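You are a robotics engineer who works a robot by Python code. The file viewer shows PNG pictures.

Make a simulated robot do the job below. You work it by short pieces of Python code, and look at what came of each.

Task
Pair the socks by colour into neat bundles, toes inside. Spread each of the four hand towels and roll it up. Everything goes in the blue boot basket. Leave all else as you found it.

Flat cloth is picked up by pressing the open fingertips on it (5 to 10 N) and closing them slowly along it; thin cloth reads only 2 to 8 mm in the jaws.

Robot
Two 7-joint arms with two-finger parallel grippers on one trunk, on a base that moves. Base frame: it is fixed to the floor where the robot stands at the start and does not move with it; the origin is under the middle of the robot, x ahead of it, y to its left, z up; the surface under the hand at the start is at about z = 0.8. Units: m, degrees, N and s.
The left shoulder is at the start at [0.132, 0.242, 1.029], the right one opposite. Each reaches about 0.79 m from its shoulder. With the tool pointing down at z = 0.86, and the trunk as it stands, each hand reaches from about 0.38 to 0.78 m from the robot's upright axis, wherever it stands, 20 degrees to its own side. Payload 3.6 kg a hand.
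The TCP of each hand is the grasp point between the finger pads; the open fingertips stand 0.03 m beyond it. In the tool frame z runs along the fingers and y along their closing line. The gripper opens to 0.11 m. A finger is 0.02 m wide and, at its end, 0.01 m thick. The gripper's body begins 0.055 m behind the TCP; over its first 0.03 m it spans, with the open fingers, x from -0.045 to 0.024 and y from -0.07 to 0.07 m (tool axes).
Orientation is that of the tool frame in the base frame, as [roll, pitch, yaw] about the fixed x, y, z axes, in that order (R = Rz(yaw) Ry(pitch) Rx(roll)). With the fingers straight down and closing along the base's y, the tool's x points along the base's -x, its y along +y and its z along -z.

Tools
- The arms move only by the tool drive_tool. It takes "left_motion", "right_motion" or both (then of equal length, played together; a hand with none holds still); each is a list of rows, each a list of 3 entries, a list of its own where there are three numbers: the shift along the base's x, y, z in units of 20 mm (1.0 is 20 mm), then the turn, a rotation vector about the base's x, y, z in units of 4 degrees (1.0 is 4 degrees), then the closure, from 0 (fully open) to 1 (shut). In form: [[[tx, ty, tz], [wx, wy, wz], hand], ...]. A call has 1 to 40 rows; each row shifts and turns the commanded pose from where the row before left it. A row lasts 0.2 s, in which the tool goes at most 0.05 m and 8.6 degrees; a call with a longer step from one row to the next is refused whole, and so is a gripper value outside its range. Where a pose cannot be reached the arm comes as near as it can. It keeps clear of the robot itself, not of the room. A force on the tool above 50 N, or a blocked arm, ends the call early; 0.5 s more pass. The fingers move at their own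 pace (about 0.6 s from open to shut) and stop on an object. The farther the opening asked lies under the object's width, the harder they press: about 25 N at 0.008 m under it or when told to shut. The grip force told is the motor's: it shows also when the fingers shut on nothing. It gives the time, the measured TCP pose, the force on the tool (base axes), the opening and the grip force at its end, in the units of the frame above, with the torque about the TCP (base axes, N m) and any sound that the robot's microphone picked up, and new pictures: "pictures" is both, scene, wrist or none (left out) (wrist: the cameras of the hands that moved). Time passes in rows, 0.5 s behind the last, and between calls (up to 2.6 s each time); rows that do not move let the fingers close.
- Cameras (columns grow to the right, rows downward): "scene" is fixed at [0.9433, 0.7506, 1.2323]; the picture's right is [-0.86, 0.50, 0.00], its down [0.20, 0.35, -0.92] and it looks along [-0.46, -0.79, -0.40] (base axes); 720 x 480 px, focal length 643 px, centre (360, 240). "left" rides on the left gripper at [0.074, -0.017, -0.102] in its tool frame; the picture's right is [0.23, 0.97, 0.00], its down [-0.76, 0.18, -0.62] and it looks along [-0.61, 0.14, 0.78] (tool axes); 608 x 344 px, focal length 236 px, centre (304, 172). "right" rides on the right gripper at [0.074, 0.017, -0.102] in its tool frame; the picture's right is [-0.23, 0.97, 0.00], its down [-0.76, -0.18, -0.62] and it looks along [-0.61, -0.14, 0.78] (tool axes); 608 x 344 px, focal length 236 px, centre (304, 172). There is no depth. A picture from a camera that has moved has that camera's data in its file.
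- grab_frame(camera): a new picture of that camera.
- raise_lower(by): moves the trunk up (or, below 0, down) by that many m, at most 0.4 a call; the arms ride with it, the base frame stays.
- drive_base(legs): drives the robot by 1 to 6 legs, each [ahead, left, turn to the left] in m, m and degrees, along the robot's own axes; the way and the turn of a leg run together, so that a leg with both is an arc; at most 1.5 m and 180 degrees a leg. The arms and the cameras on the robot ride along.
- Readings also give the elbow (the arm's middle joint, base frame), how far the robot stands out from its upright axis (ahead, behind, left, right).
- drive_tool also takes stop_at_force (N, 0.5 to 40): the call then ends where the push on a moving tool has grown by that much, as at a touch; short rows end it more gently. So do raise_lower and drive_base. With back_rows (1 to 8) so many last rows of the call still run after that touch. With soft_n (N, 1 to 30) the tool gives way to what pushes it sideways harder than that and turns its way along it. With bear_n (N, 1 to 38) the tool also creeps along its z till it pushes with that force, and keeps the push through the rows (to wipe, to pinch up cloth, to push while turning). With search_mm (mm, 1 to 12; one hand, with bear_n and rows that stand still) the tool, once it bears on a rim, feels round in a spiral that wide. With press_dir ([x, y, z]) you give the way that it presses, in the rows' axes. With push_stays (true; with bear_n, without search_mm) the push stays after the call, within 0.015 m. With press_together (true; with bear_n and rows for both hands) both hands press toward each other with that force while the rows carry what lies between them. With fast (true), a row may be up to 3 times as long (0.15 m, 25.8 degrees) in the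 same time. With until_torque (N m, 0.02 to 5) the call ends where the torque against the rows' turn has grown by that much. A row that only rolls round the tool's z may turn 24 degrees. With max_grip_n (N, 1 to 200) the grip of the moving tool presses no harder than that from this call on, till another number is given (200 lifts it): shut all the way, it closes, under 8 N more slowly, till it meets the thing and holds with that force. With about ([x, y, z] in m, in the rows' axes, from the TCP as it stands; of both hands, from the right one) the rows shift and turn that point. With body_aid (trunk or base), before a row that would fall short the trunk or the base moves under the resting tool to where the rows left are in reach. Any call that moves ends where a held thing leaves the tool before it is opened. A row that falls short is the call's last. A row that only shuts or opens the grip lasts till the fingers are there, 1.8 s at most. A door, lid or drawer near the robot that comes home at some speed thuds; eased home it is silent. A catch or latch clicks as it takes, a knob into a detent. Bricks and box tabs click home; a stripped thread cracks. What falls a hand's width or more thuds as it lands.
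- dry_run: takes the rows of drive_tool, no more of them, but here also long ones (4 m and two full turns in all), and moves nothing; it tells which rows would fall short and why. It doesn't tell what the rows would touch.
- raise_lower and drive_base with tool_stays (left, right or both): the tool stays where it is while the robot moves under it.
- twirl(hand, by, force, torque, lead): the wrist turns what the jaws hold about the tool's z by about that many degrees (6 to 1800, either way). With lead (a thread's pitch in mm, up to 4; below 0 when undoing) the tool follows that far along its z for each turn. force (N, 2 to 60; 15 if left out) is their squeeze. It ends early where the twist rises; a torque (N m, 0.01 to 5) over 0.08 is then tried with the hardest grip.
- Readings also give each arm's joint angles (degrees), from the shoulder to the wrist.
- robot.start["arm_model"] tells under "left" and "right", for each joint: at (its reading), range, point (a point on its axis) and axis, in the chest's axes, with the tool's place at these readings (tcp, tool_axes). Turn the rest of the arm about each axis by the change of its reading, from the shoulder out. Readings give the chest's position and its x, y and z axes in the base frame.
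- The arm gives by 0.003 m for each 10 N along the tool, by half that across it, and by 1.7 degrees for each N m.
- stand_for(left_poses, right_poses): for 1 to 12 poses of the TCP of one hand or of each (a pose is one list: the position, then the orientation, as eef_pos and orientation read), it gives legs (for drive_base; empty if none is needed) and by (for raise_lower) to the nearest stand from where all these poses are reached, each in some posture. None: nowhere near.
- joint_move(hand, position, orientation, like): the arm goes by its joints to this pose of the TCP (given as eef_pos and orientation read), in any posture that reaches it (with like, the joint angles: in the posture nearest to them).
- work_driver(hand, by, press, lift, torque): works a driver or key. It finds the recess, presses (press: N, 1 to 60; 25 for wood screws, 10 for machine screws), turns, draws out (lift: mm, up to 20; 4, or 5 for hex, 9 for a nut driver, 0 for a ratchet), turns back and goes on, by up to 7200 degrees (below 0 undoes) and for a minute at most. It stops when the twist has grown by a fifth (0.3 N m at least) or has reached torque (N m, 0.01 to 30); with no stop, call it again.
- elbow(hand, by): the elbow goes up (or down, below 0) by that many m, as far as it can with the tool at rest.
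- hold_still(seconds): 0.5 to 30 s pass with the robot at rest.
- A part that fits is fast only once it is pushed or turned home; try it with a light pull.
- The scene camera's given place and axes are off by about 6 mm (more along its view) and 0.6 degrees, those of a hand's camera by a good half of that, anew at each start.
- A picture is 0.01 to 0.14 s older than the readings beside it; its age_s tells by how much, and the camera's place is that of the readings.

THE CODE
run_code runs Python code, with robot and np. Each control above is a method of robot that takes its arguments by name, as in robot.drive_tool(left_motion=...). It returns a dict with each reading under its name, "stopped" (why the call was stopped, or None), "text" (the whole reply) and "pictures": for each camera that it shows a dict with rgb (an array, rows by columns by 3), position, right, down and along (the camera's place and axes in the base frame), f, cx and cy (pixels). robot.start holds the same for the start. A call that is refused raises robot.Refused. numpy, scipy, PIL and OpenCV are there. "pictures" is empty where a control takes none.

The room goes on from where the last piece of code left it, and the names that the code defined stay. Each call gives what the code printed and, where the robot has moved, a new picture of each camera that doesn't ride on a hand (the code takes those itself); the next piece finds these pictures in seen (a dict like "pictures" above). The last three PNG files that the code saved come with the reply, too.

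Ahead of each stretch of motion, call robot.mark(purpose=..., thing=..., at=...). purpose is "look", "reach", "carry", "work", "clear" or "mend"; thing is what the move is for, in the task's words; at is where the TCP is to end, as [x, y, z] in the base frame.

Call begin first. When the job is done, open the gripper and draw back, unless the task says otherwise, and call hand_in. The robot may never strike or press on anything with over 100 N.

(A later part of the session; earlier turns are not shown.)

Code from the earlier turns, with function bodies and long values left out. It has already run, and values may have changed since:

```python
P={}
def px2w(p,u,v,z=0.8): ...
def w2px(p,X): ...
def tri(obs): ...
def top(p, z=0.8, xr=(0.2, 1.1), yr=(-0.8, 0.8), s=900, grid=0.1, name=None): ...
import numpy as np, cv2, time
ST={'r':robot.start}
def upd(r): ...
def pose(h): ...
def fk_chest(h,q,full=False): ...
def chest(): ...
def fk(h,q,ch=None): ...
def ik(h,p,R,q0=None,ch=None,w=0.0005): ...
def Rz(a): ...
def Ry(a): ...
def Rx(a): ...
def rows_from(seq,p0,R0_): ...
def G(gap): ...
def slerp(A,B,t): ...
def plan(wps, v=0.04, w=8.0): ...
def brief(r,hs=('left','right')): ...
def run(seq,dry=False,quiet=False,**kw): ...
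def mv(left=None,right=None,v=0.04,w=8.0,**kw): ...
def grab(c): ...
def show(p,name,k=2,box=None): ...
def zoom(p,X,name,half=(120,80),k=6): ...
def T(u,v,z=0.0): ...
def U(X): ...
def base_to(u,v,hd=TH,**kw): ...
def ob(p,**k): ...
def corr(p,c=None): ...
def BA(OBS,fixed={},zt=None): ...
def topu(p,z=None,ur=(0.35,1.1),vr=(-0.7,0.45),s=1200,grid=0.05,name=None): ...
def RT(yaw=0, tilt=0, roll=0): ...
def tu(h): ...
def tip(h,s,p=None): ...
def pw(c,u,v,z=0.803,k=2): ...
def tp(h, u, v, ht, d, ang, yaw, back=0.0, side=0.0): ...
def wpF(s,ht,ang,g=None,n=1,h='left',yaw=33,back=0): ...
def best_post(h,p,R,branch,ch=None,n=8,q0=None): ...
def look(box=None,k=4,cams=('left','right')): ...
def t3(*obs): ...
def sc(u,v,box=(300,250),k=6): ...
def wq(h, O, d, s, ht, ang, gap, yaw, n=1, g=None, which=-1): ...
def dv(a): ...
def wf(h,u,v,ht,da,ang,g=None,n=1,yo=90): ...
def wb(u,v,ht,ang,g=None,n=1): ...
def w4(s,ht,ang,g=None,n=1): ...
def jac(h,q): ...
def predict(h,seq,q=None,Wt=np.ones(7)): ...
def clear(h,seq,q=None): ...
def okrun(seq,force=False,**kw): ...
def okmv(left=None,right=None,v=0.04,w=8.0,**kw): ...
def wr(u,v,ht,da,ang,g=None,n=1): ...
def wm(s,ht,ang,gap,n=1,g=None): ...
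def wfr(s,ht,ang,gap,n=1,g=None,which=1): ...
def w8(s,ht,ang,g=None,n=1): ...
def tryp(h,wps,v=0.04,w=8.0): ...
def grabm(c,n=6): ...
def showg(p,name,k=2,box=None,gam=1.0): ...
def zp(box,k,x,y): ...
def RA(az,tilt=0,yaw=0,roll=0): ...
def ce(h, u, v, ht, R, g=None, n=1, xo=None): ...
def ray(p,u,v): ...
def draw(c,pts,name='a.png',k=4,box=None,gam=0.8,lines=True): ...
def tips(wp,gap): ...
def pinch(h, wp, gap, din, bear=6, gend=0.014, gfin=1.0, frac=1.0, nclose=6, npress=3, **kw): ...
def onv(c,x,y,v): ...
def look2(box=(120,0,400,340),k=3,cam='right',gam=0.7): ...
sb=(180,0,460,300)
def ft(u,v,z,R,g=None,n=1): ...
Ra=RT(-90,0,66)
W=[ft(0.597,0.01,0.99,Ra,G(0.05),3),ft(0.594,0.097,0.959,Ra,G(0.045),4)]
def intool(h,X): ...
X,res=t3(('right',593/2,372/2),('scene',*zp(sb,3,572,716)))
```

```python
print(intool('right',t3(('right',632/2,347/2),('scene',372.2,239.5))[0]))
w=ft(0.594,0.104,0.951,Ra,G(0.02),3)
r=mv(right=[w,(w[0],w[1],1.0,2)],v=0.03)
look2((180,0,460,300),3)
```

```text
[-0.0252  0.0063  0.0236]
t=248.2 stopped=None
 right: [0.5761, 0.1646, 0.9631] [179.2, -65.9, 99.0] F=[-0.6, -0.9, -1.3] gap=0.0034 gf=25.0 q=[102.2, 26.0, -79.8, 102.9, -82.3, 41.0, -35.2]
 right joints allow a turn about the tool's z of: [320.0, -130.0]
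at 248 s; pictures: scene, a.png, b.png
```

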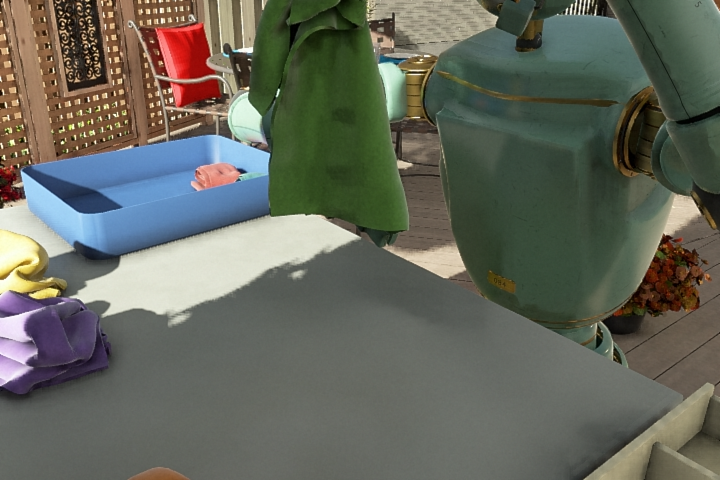

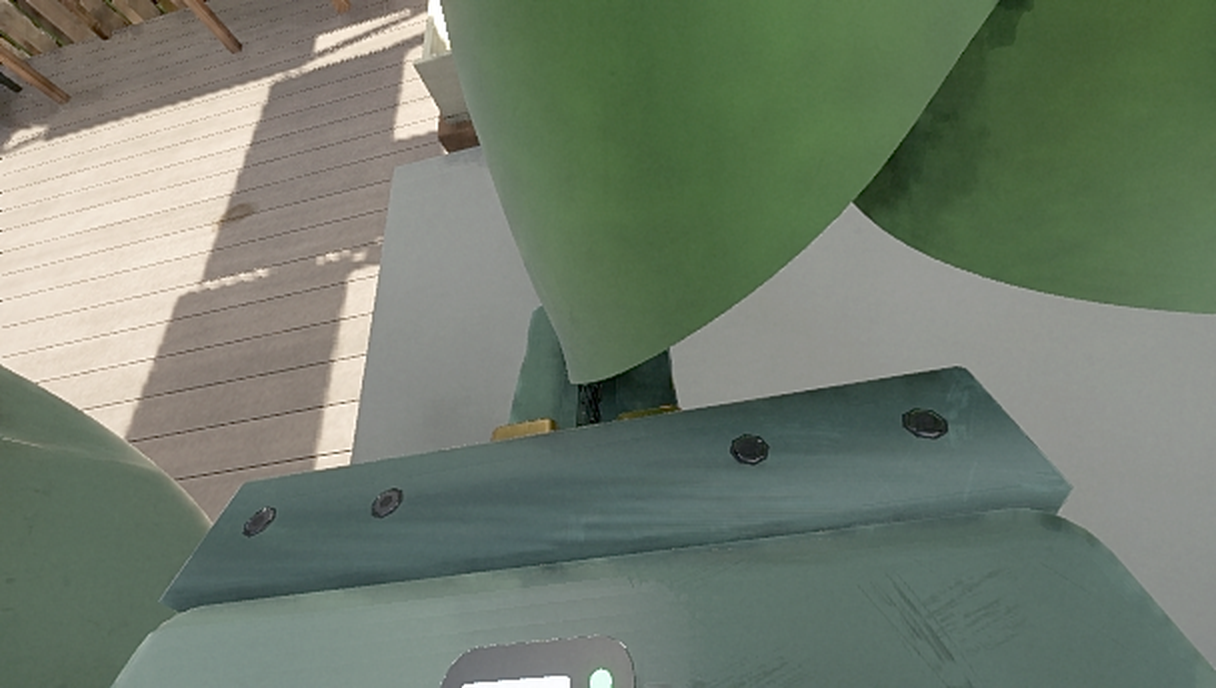

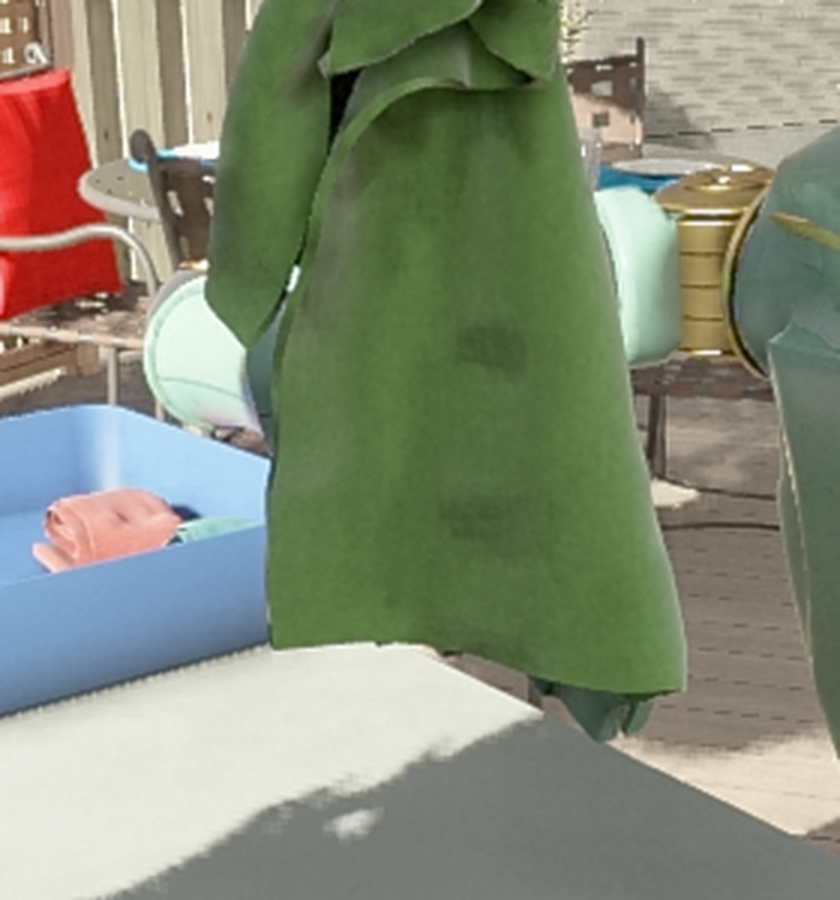

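```python
Rw=[(T(0.60,0.0,1.08),RT(-90,5,64),None,3),(T(0.61,-0.02,1.20),RT(-90,10,62),None,3),(T(0.61,-0.02,1.22),RT(-90,12,62),None,3),(T(0.62,-0.03,1.28),RT(-90,15,62),None,3)]
Lw=[(T(0.655,0.20,1.18),RA(-74,72),None,3),(T(0.65,0.20,1.07),RA(-80,72),None,3),(T(0.65,0.20,1.05),RA(-82,72),G(0.06),3),(T(0.63,0.29,1.04),RA(-86,74),G(0.06),3)]
robot.mark(purpose='work',thing='green hand towel',at=list(map(float,Rw[-1][0])))
r=okmv(left=Lw,right=Rw,v=0.04)
look2((160,0,520,360),3,'left')
```

```text
left clear {'table': np.float64(0.077), 'basket': np.float64(0.584), 'tray': np.float64(-0.002)} elbow zmin 0.911
right clear {'table': np.float64(0.158), 'basket': np.float64(0.083), 'tray': np.float64(0.483)} elbow zmin 1.018
DRY 14 every row is in reach
NOT RUN
at 248 s; pictures: scene, a.png, b.png
```

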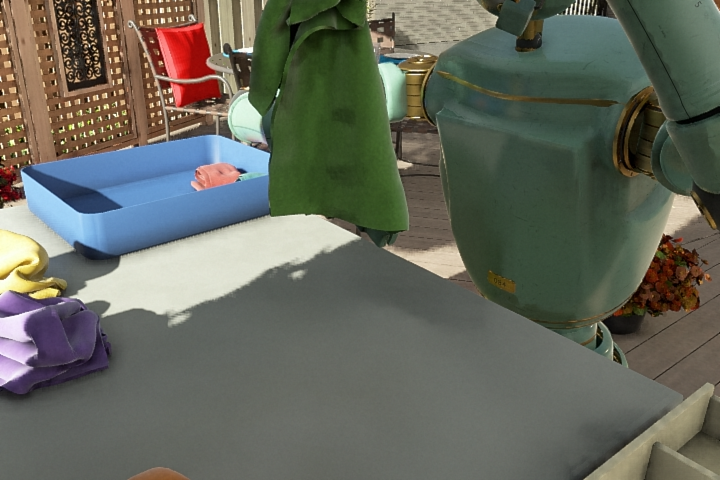

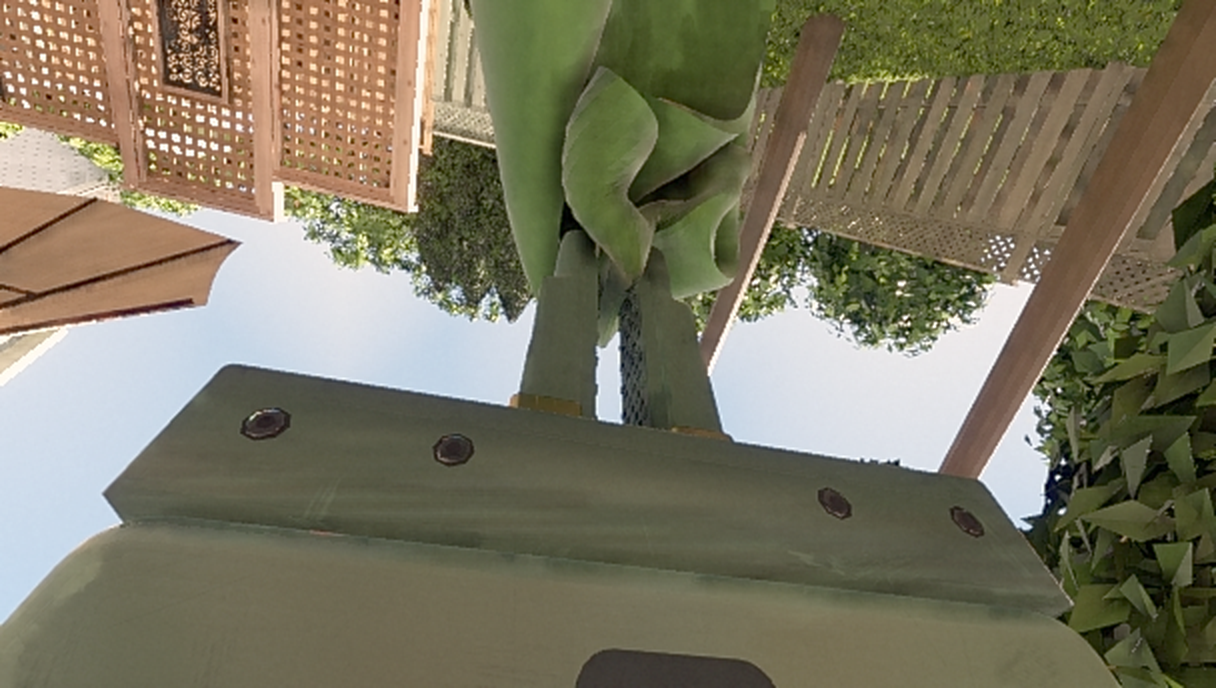

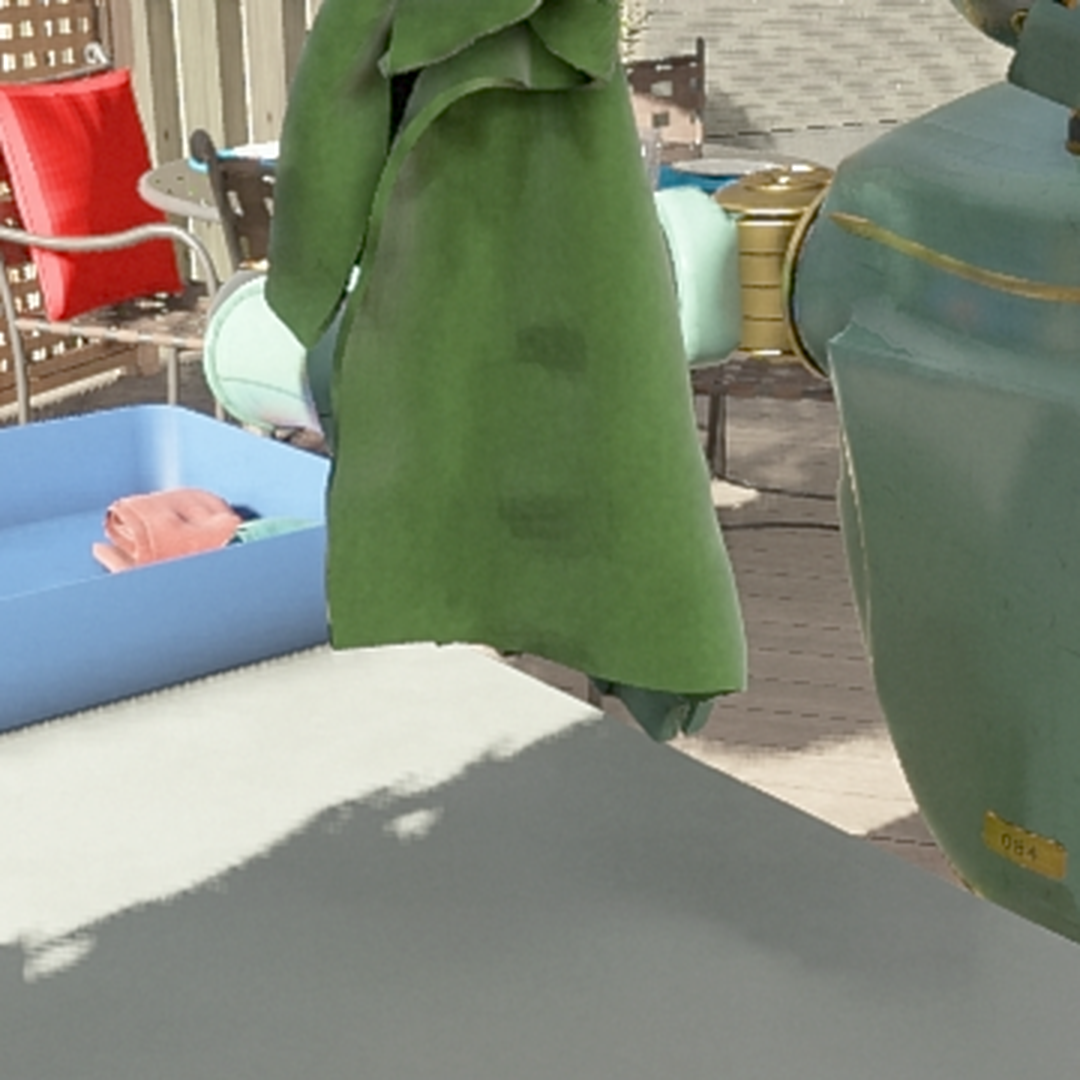

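```python
def tc(h,wps,q=None,v=0.04):
    seq=plan({h:wps},v,8.0); b,ez,q,e=clear(h,seq[h],q); print({k:round(float(x),3) for k,x in b.items()},'ez',round(ez,3),'q',q.round(0),'err',round(e,4)); return q
for az,ti,z,v in [(-60,60,1.08,0.24),(-50,55,1.08,0.22),(-68,55,1.08,0.22),(-60,45,1.08,0.22),(-40,60,1.06,0.2),(-68,72,1.10,0.22)]:
    Lw=[(T(0.655,0.19,1.18),RA((az-68)/2,(ti+72)/2),None,3),(T(0.65,0.19,z+0.02),RA(az,ti),None,3),(T(0.62,v,z),RA(az,ti),G(0.06),3)]
    print(az,ti,z,v,end=' '); tc('left',Lw)
print(U(ST['r']['left_elbow']))
```

```text
-60 60 1.08 0.24 {'table': 0.16, 'basket': 0.584, 'tray': 0.086} ez 0.998 q [ 87.  66. -33. 110. 136. -83.   8.] err 0.0
-50 55 1.08 0.22 {'table': 0.175, 'basket': 0.584, 'tray': 0.106} ez 1.017 q [ 96.  65. -42. 115. 125. -84.  26.] err 0.0
-68 55 1.08 0.22 {'table': 0.164, 'basket': 0.584, 'tray': 0.09} ez 1.004 q [ 93.  60. -38. 105. 142. -94.   8.] err 0.0
-60 45 1.08 0.22 {'table': 0.184, 'basket': 0.584, 'tray': 0.117} ez 1.033 q [ 104.   59.  -47.  106.  138. -101.   23.] err 0.0
-40 60 1.06 0.2 {'table': 0.171, 'basket': 0.584, 'tray': 0.097} ez 1.008 q [ 92.  67. -43. 126. 105. -73.  41.] err 0.0
-68 72 1.1 0.22 {'table': 0.136, 'basket': 0.584, 'tray': 0.058} ez 0.968 q [ 78.  60. -24. 107. 140. -78.  -3.] err 0.0
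[0.46298574 0.40512231 1.064     ]
at 248 s; pictures: none, as the robot has not moved
```

```python
Rw=[(T(0.60,0.0,1.08),RT(-90,5,64),None,3),(T(0.61,-0.02,1.20),RT(-90,10,62),None,3),(T(0.61,-0.02,1.22),RT(-90,12,62),None,3),(T(0.62,-0.03,1.28),RT(-90,15,62),None,3)]
Lw=[(T(0.655,0.19,1.19),RA(-66,64),None,3),(T(0.65,0.19,1.10),RA(-64,56),None,3),(T(0.65,0.19,1.09),RA(-64,56),G(0.06),3),(T(0.61,0.26,1.08),RA(-66,56),G(0.06),3)]
robot.mark(purpose='work',thing='green hand towel',at=list(map(float,Rw[-1][0])))
r=okmv(left=Lw,right=Rw,v=0.04)
look2((160,0,520,360),3,'left')
```

```text
left clear {'table': np.float64(0.161), 'basket': np.float64(0.584), 'tray': np.float64(0.089)} elbow zmin 1.005
right clear {'table': np.float64(0.158), 'basket': np.float64(0.083), 'tray': np.float64(0.483)} elbow zmin 1.018
DRY 14 every row is in reach
t=251.5 stopped=None
 left: [0.5639, 0.3485, 1.0802] [179.6, 56.1, 122.5] F=[-0.5, -1.0, -1.5] gap=0.0603 gf=0.0 q=[89.8, 67.1, -34.6, 104.9, 145.6, -92.8, 3.8]
 right: [0.6173, 0.0623, 1.2798] [164.9, -62.0, 98.9] F=[-0.5, -1.4, -1.8] gap=0.0034 gf=25.0 q=[139.6, 28.3, -70.7, 77.8, -75.9, 76.2, -38.9]
 left joints allow a turn about the tool's z of: [230.0, -180.0] | right joints allow a turn about the tool's z of: [230.0, -130.0]
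at 252 s; pictures: scene, a.png, b.png
```

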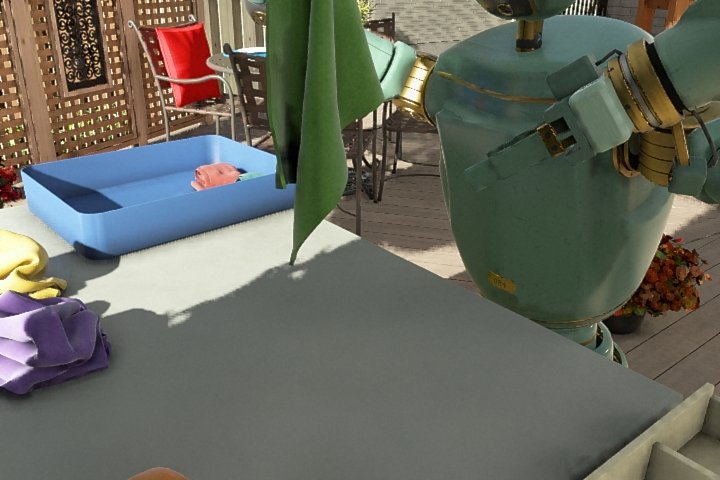

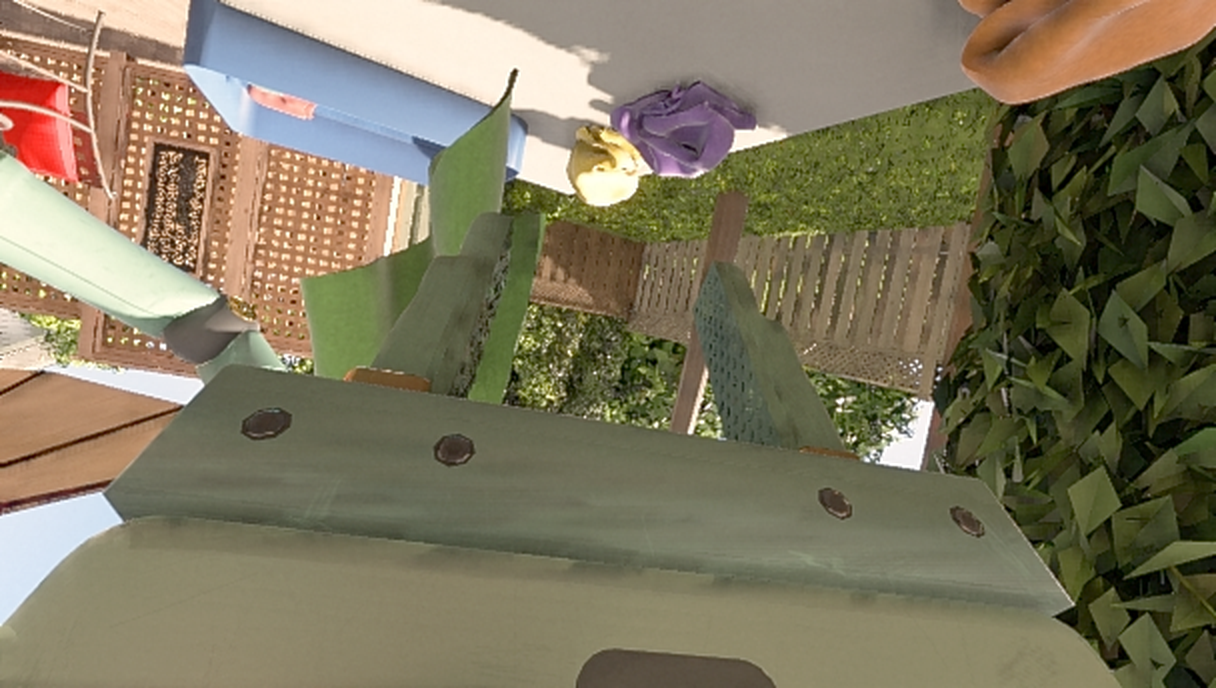

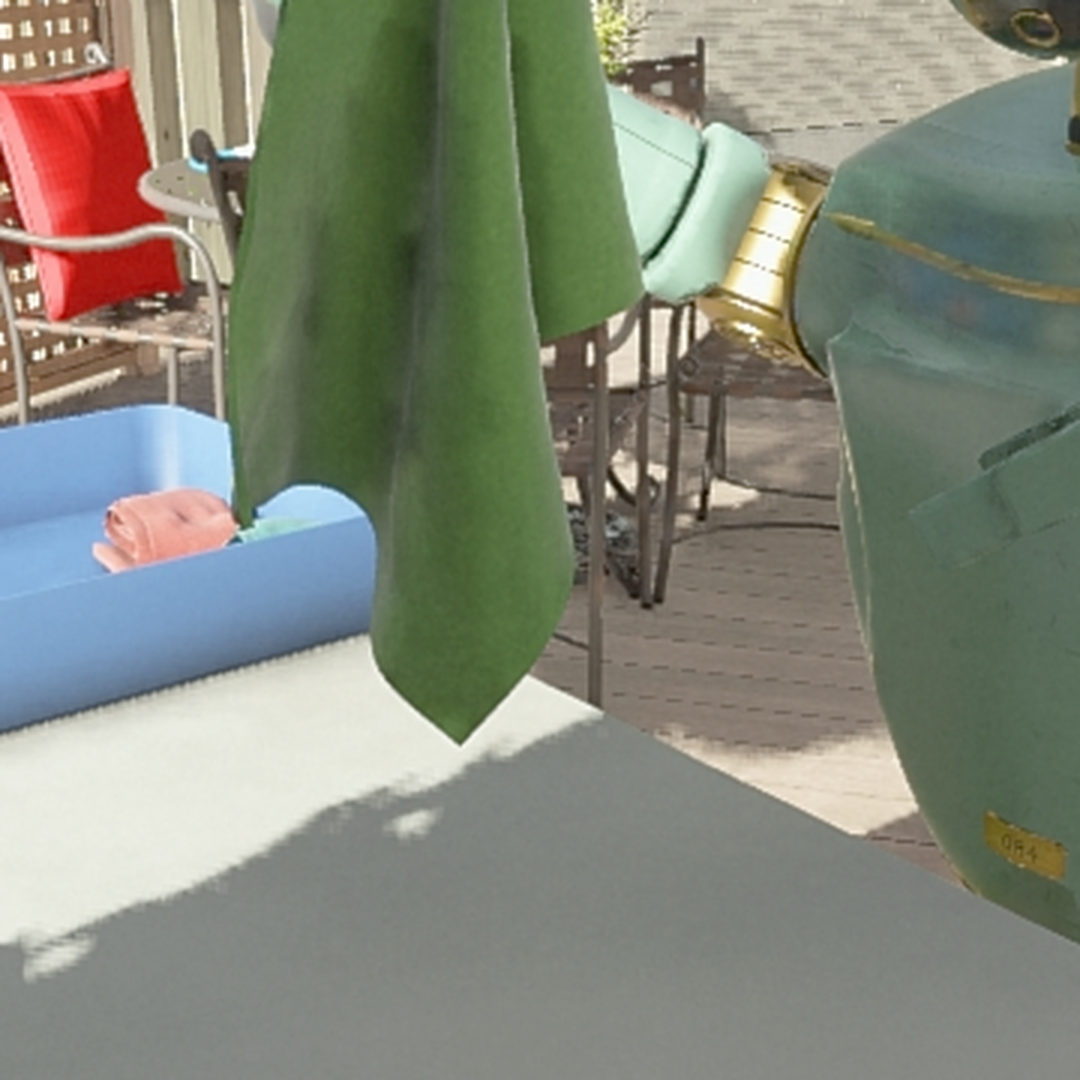

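```python
look2((160,0,520,360),3,'left'); showg(P['right'],'c.png',2,None,0.7)
```

```text
at 255 s; pictures: a.png, b.png, c.png
```

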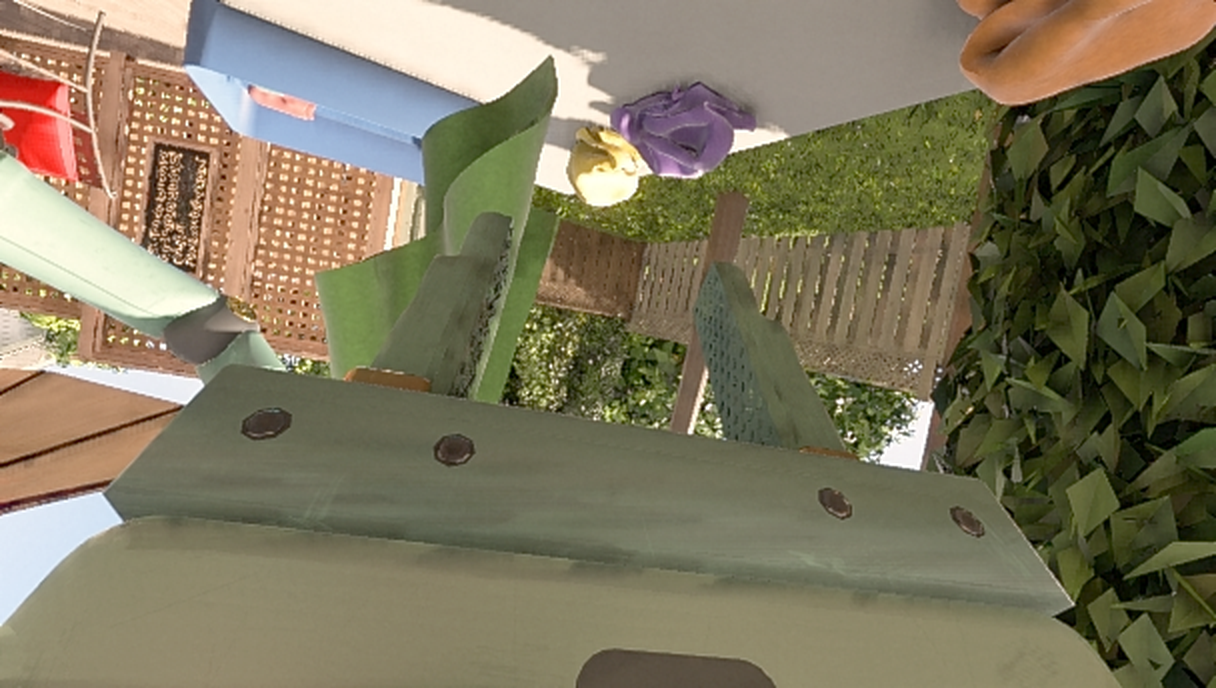

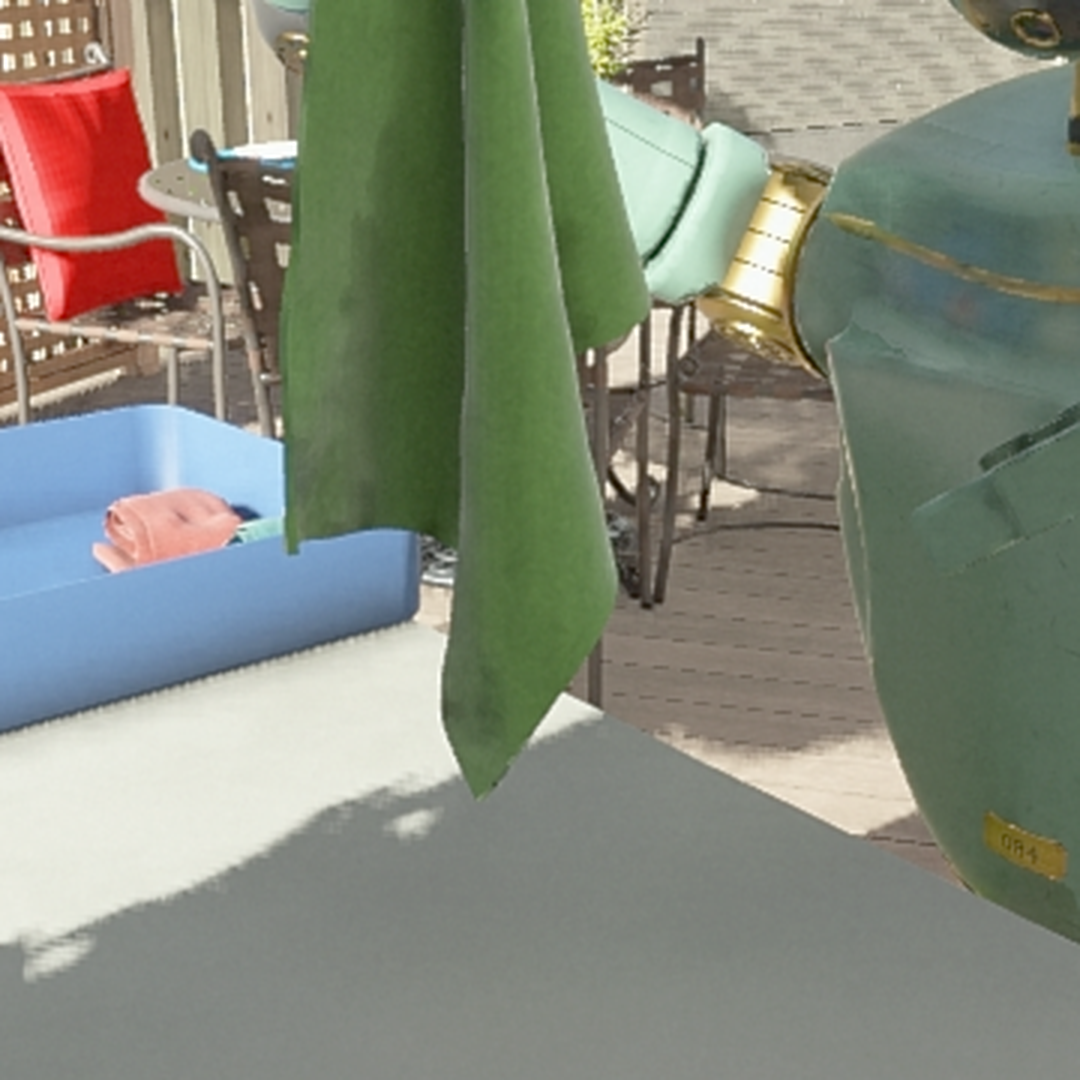

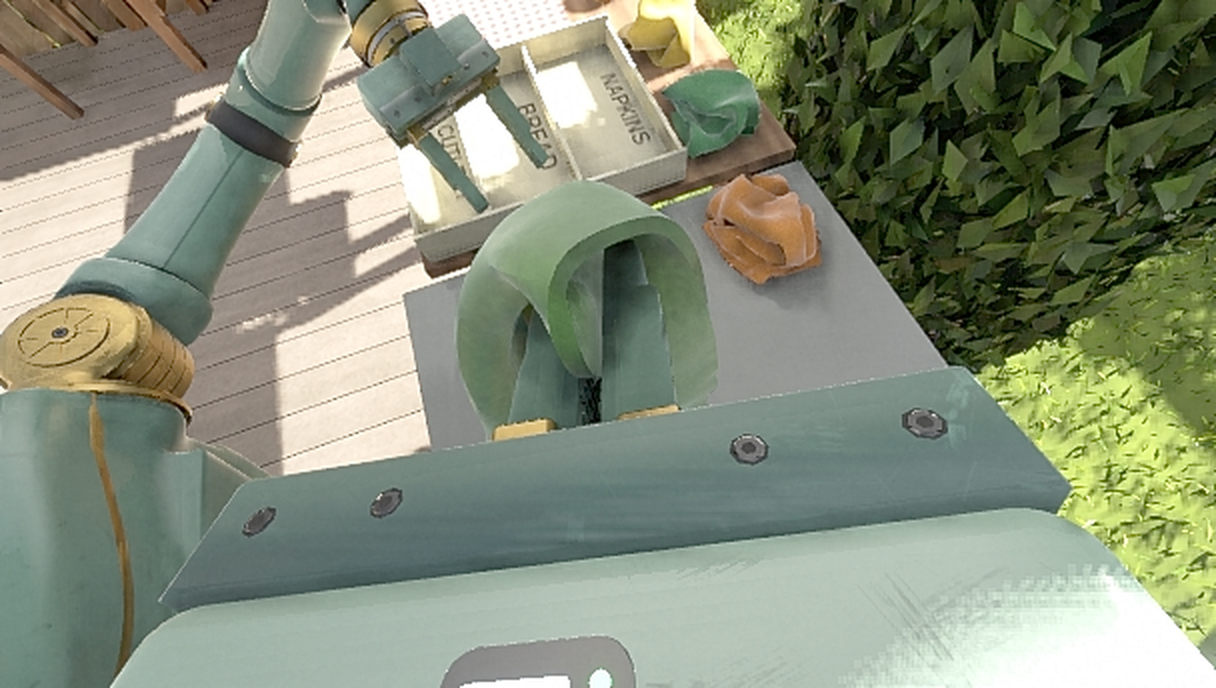

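```python
sb=(160,0,520,360)
Aft=U(pose('right')[0]+pose('right')[1].apply([0,0,0.025])); print('A',Aft)
for n,a,b in [('D',(552,57),(480,798)),('C',(557,215),(292,552)),('F',(318,275),(648,310)),('G',(422,140),(615,600))]:
    X,res=t3(('left',a[0]/2,a[1]/2),('scene',*zp(sb,3,*b))); print(n,X,res,np.linalg.norm(X-Aft).round(3))
showg(P['left'],'a.png',6,(140,15,300,200),0.8); showg(P['scene'],'b.png',8,(310,40,400,160),0.6)
```

```text
A [ 0.6260763  -0.00936329  1.26846845]
D [0.6605 0.0567 0.9129] 0.001 0.363
C [0.7055 0.0039 1.0046] 0.0018 0.276
F [0.5473 0.0206 1.0816] 0.0025 0.205
G [0.5912 0.0531 0.9847] 0.0082 0.293
at 255 s; pictures: a.png, b.png
```

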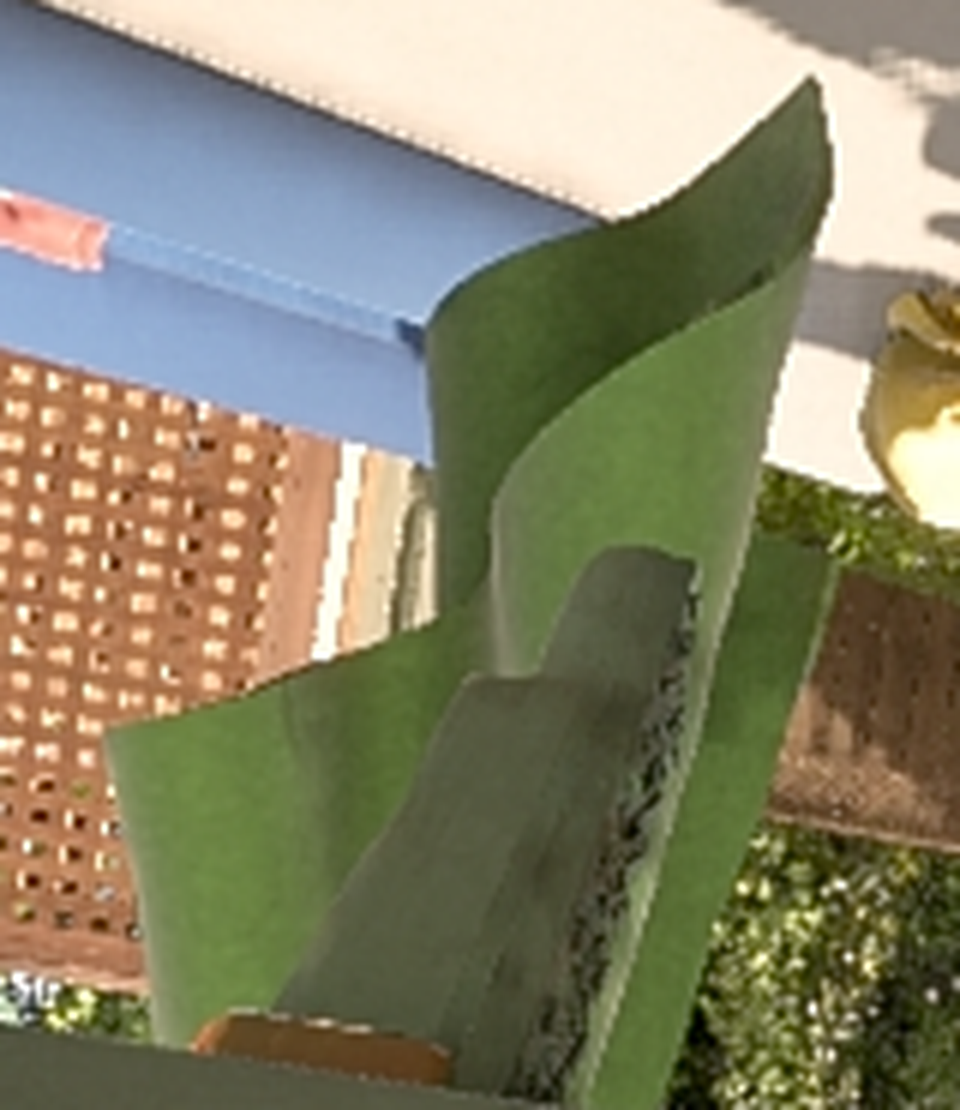

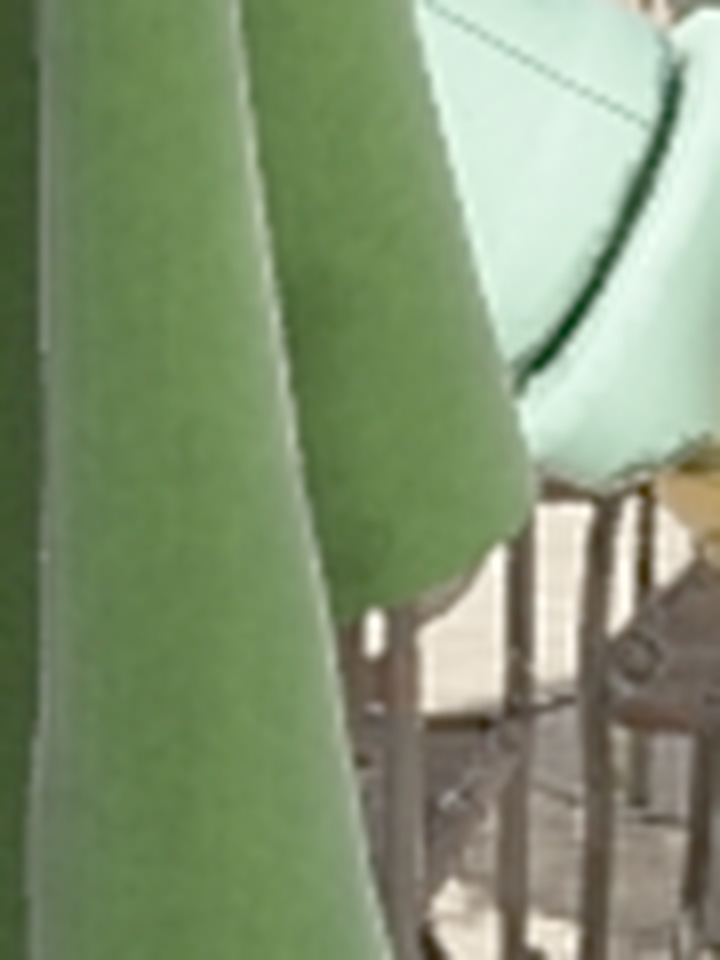

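```python
Rr=Rz(-62)*RT(-90,15,62)
Rw=[(T(0.645,0.0,1.27),Rr,None,10)]
robot.mark(purpose='work',thing='green hand towel',at=list(map(float,Rw[-1][0])))
r=okmv(right=Rw,v=0.04)
look2((160,0,520,360),3,'left')
```

```text
right clear {'table': np.float64(0.239), 'basket': np.float64(0.181), 'tray': np.float64(0.589)} elbow zmin 1.19
DRY 10 every row is in reach
t=257.2 stopped=None
 right: [0.637, 0.0969, 1.2701] [164.7, -62.1, 36.5] F=[0.7, -1.9, -0.6] gap=0.0032 gf=24.7 q=[158.7, 12.9, -89.9, 84.8, -126.2, 91.8, 31.6]
 right joints allow a turn about the tool's z of: [160.0, -210.0]
at 257 s; pictures: scene, a.png, b.png
```

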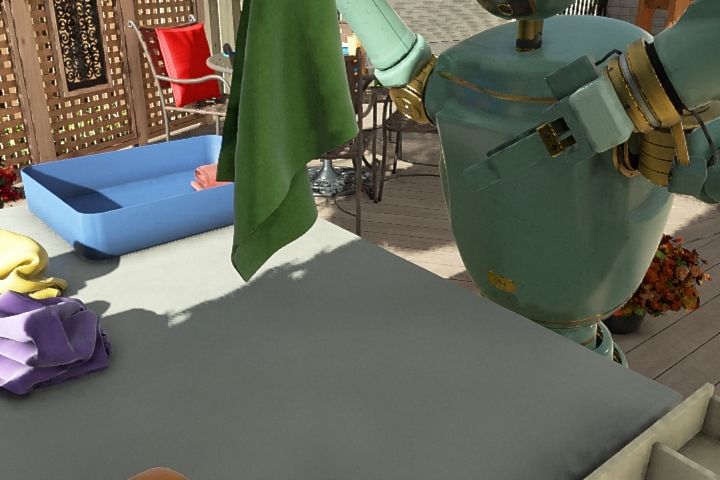

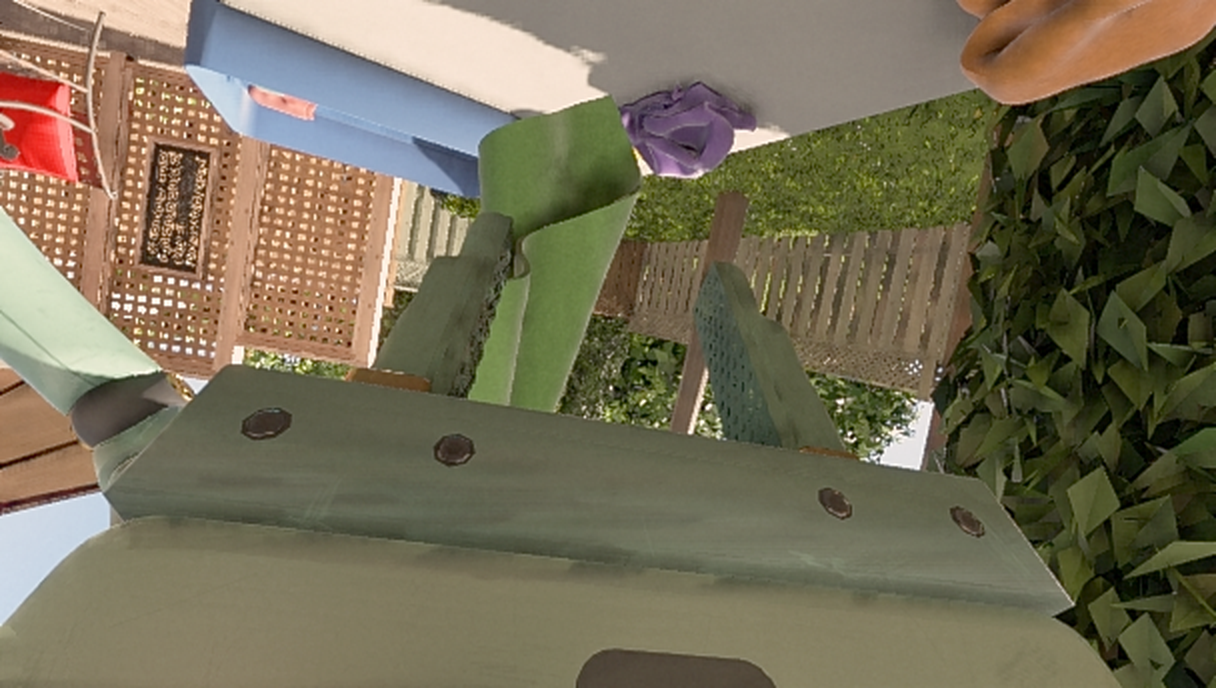

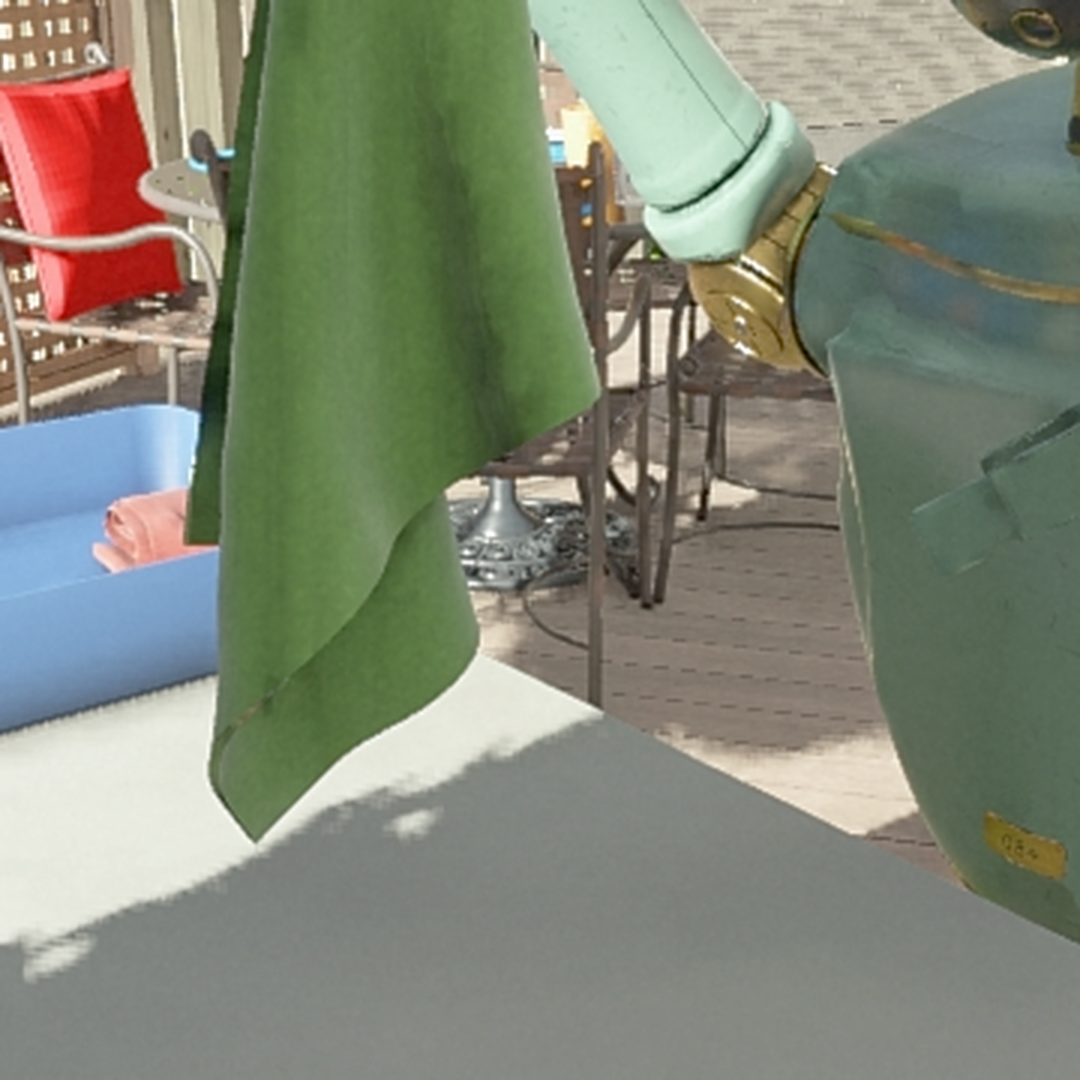

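```python
look2((160,0,520,360),3,'left')
```

```text
at 259 s; pictures: a.png, b.png
```

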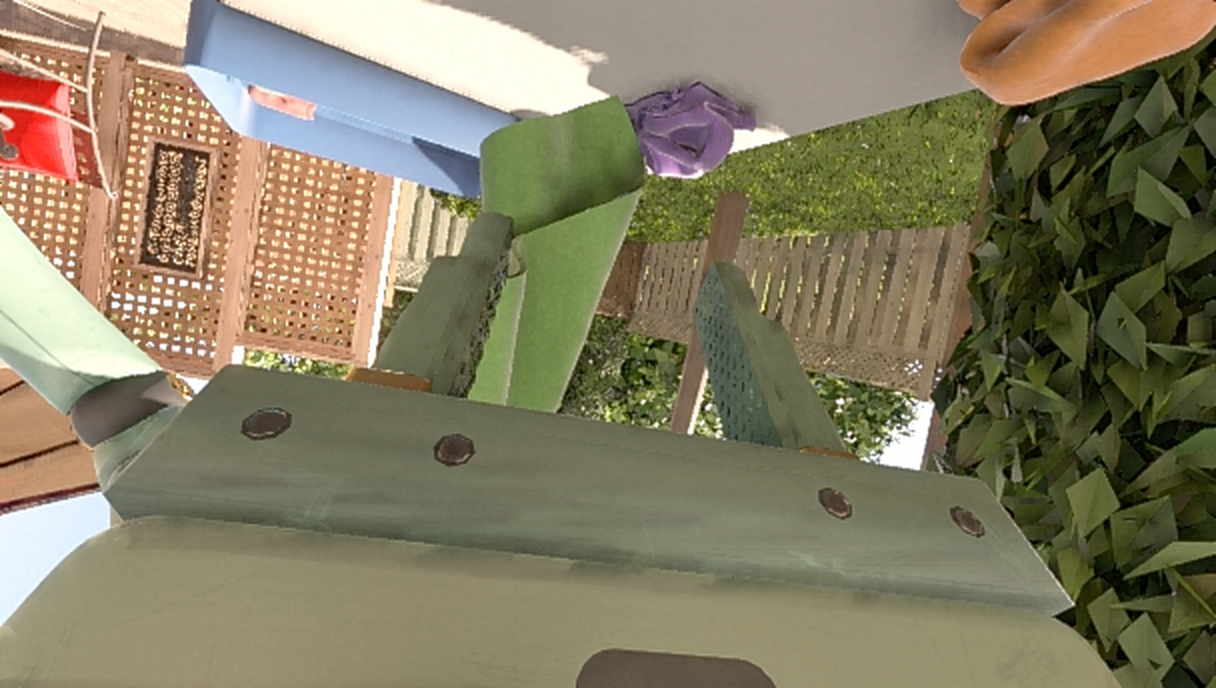

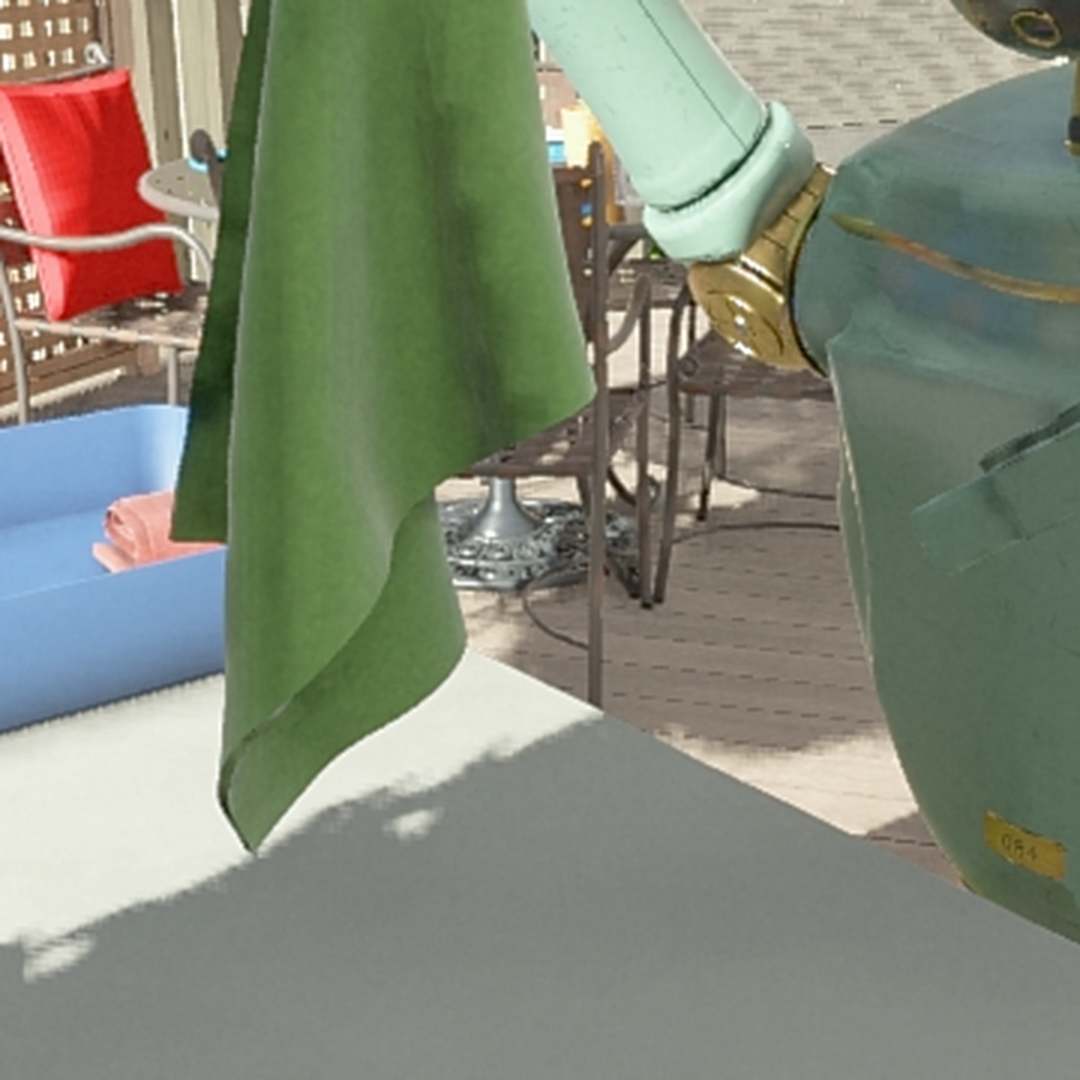

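```python
F=t3(('left',522/2,275/2),('scene',*zp(sb,3,593,400))); print(F)
print('D',t3(('left',620/2,97/2),('scene',*zp(sb,3,253,855))))
print(U(corr(P['left'])['position']))
Lw=[(T(0.555,0.175,1.10),RA(-48,62),G(0.06),4)]
robot.mark(purpose='reach',thing='green hand towel corner',at=list(map(float,T(*F[0]))))
r=okmv(left=Lw,v=0.035)
look2((160,0,520,360),3,'left')
```

```text
(array([0.6442, 0.1046, 1.0686]), np.float64(0.0054))
D (array([0.7383, 0.0177, 0.8973]), np.float64(0.0006))
[0.54432564 0.36795197 1.08016464]
left clear {'table': np.float64(0.183), 'basket': np.float64(0.584), 'tray': np.float64(0.11)} elbow zmin 1.008
DRY 4 every row is in reach
t=260.9 stopped=None
 left: [0.522, 0.2558, 1.0997] [179.8, 62.0, 140.4] F=[-0.7, -1.0, -1.3] gap=0.0603 gf=0.1 q=[96.2, 68.2, -36.7, 132.8, 116.8, -76.3, 42.7]
 left joints allow a turn about the tool's z of: [260.0, -130.0]
at 261 s; pictures: scene, a.png, b.png
```

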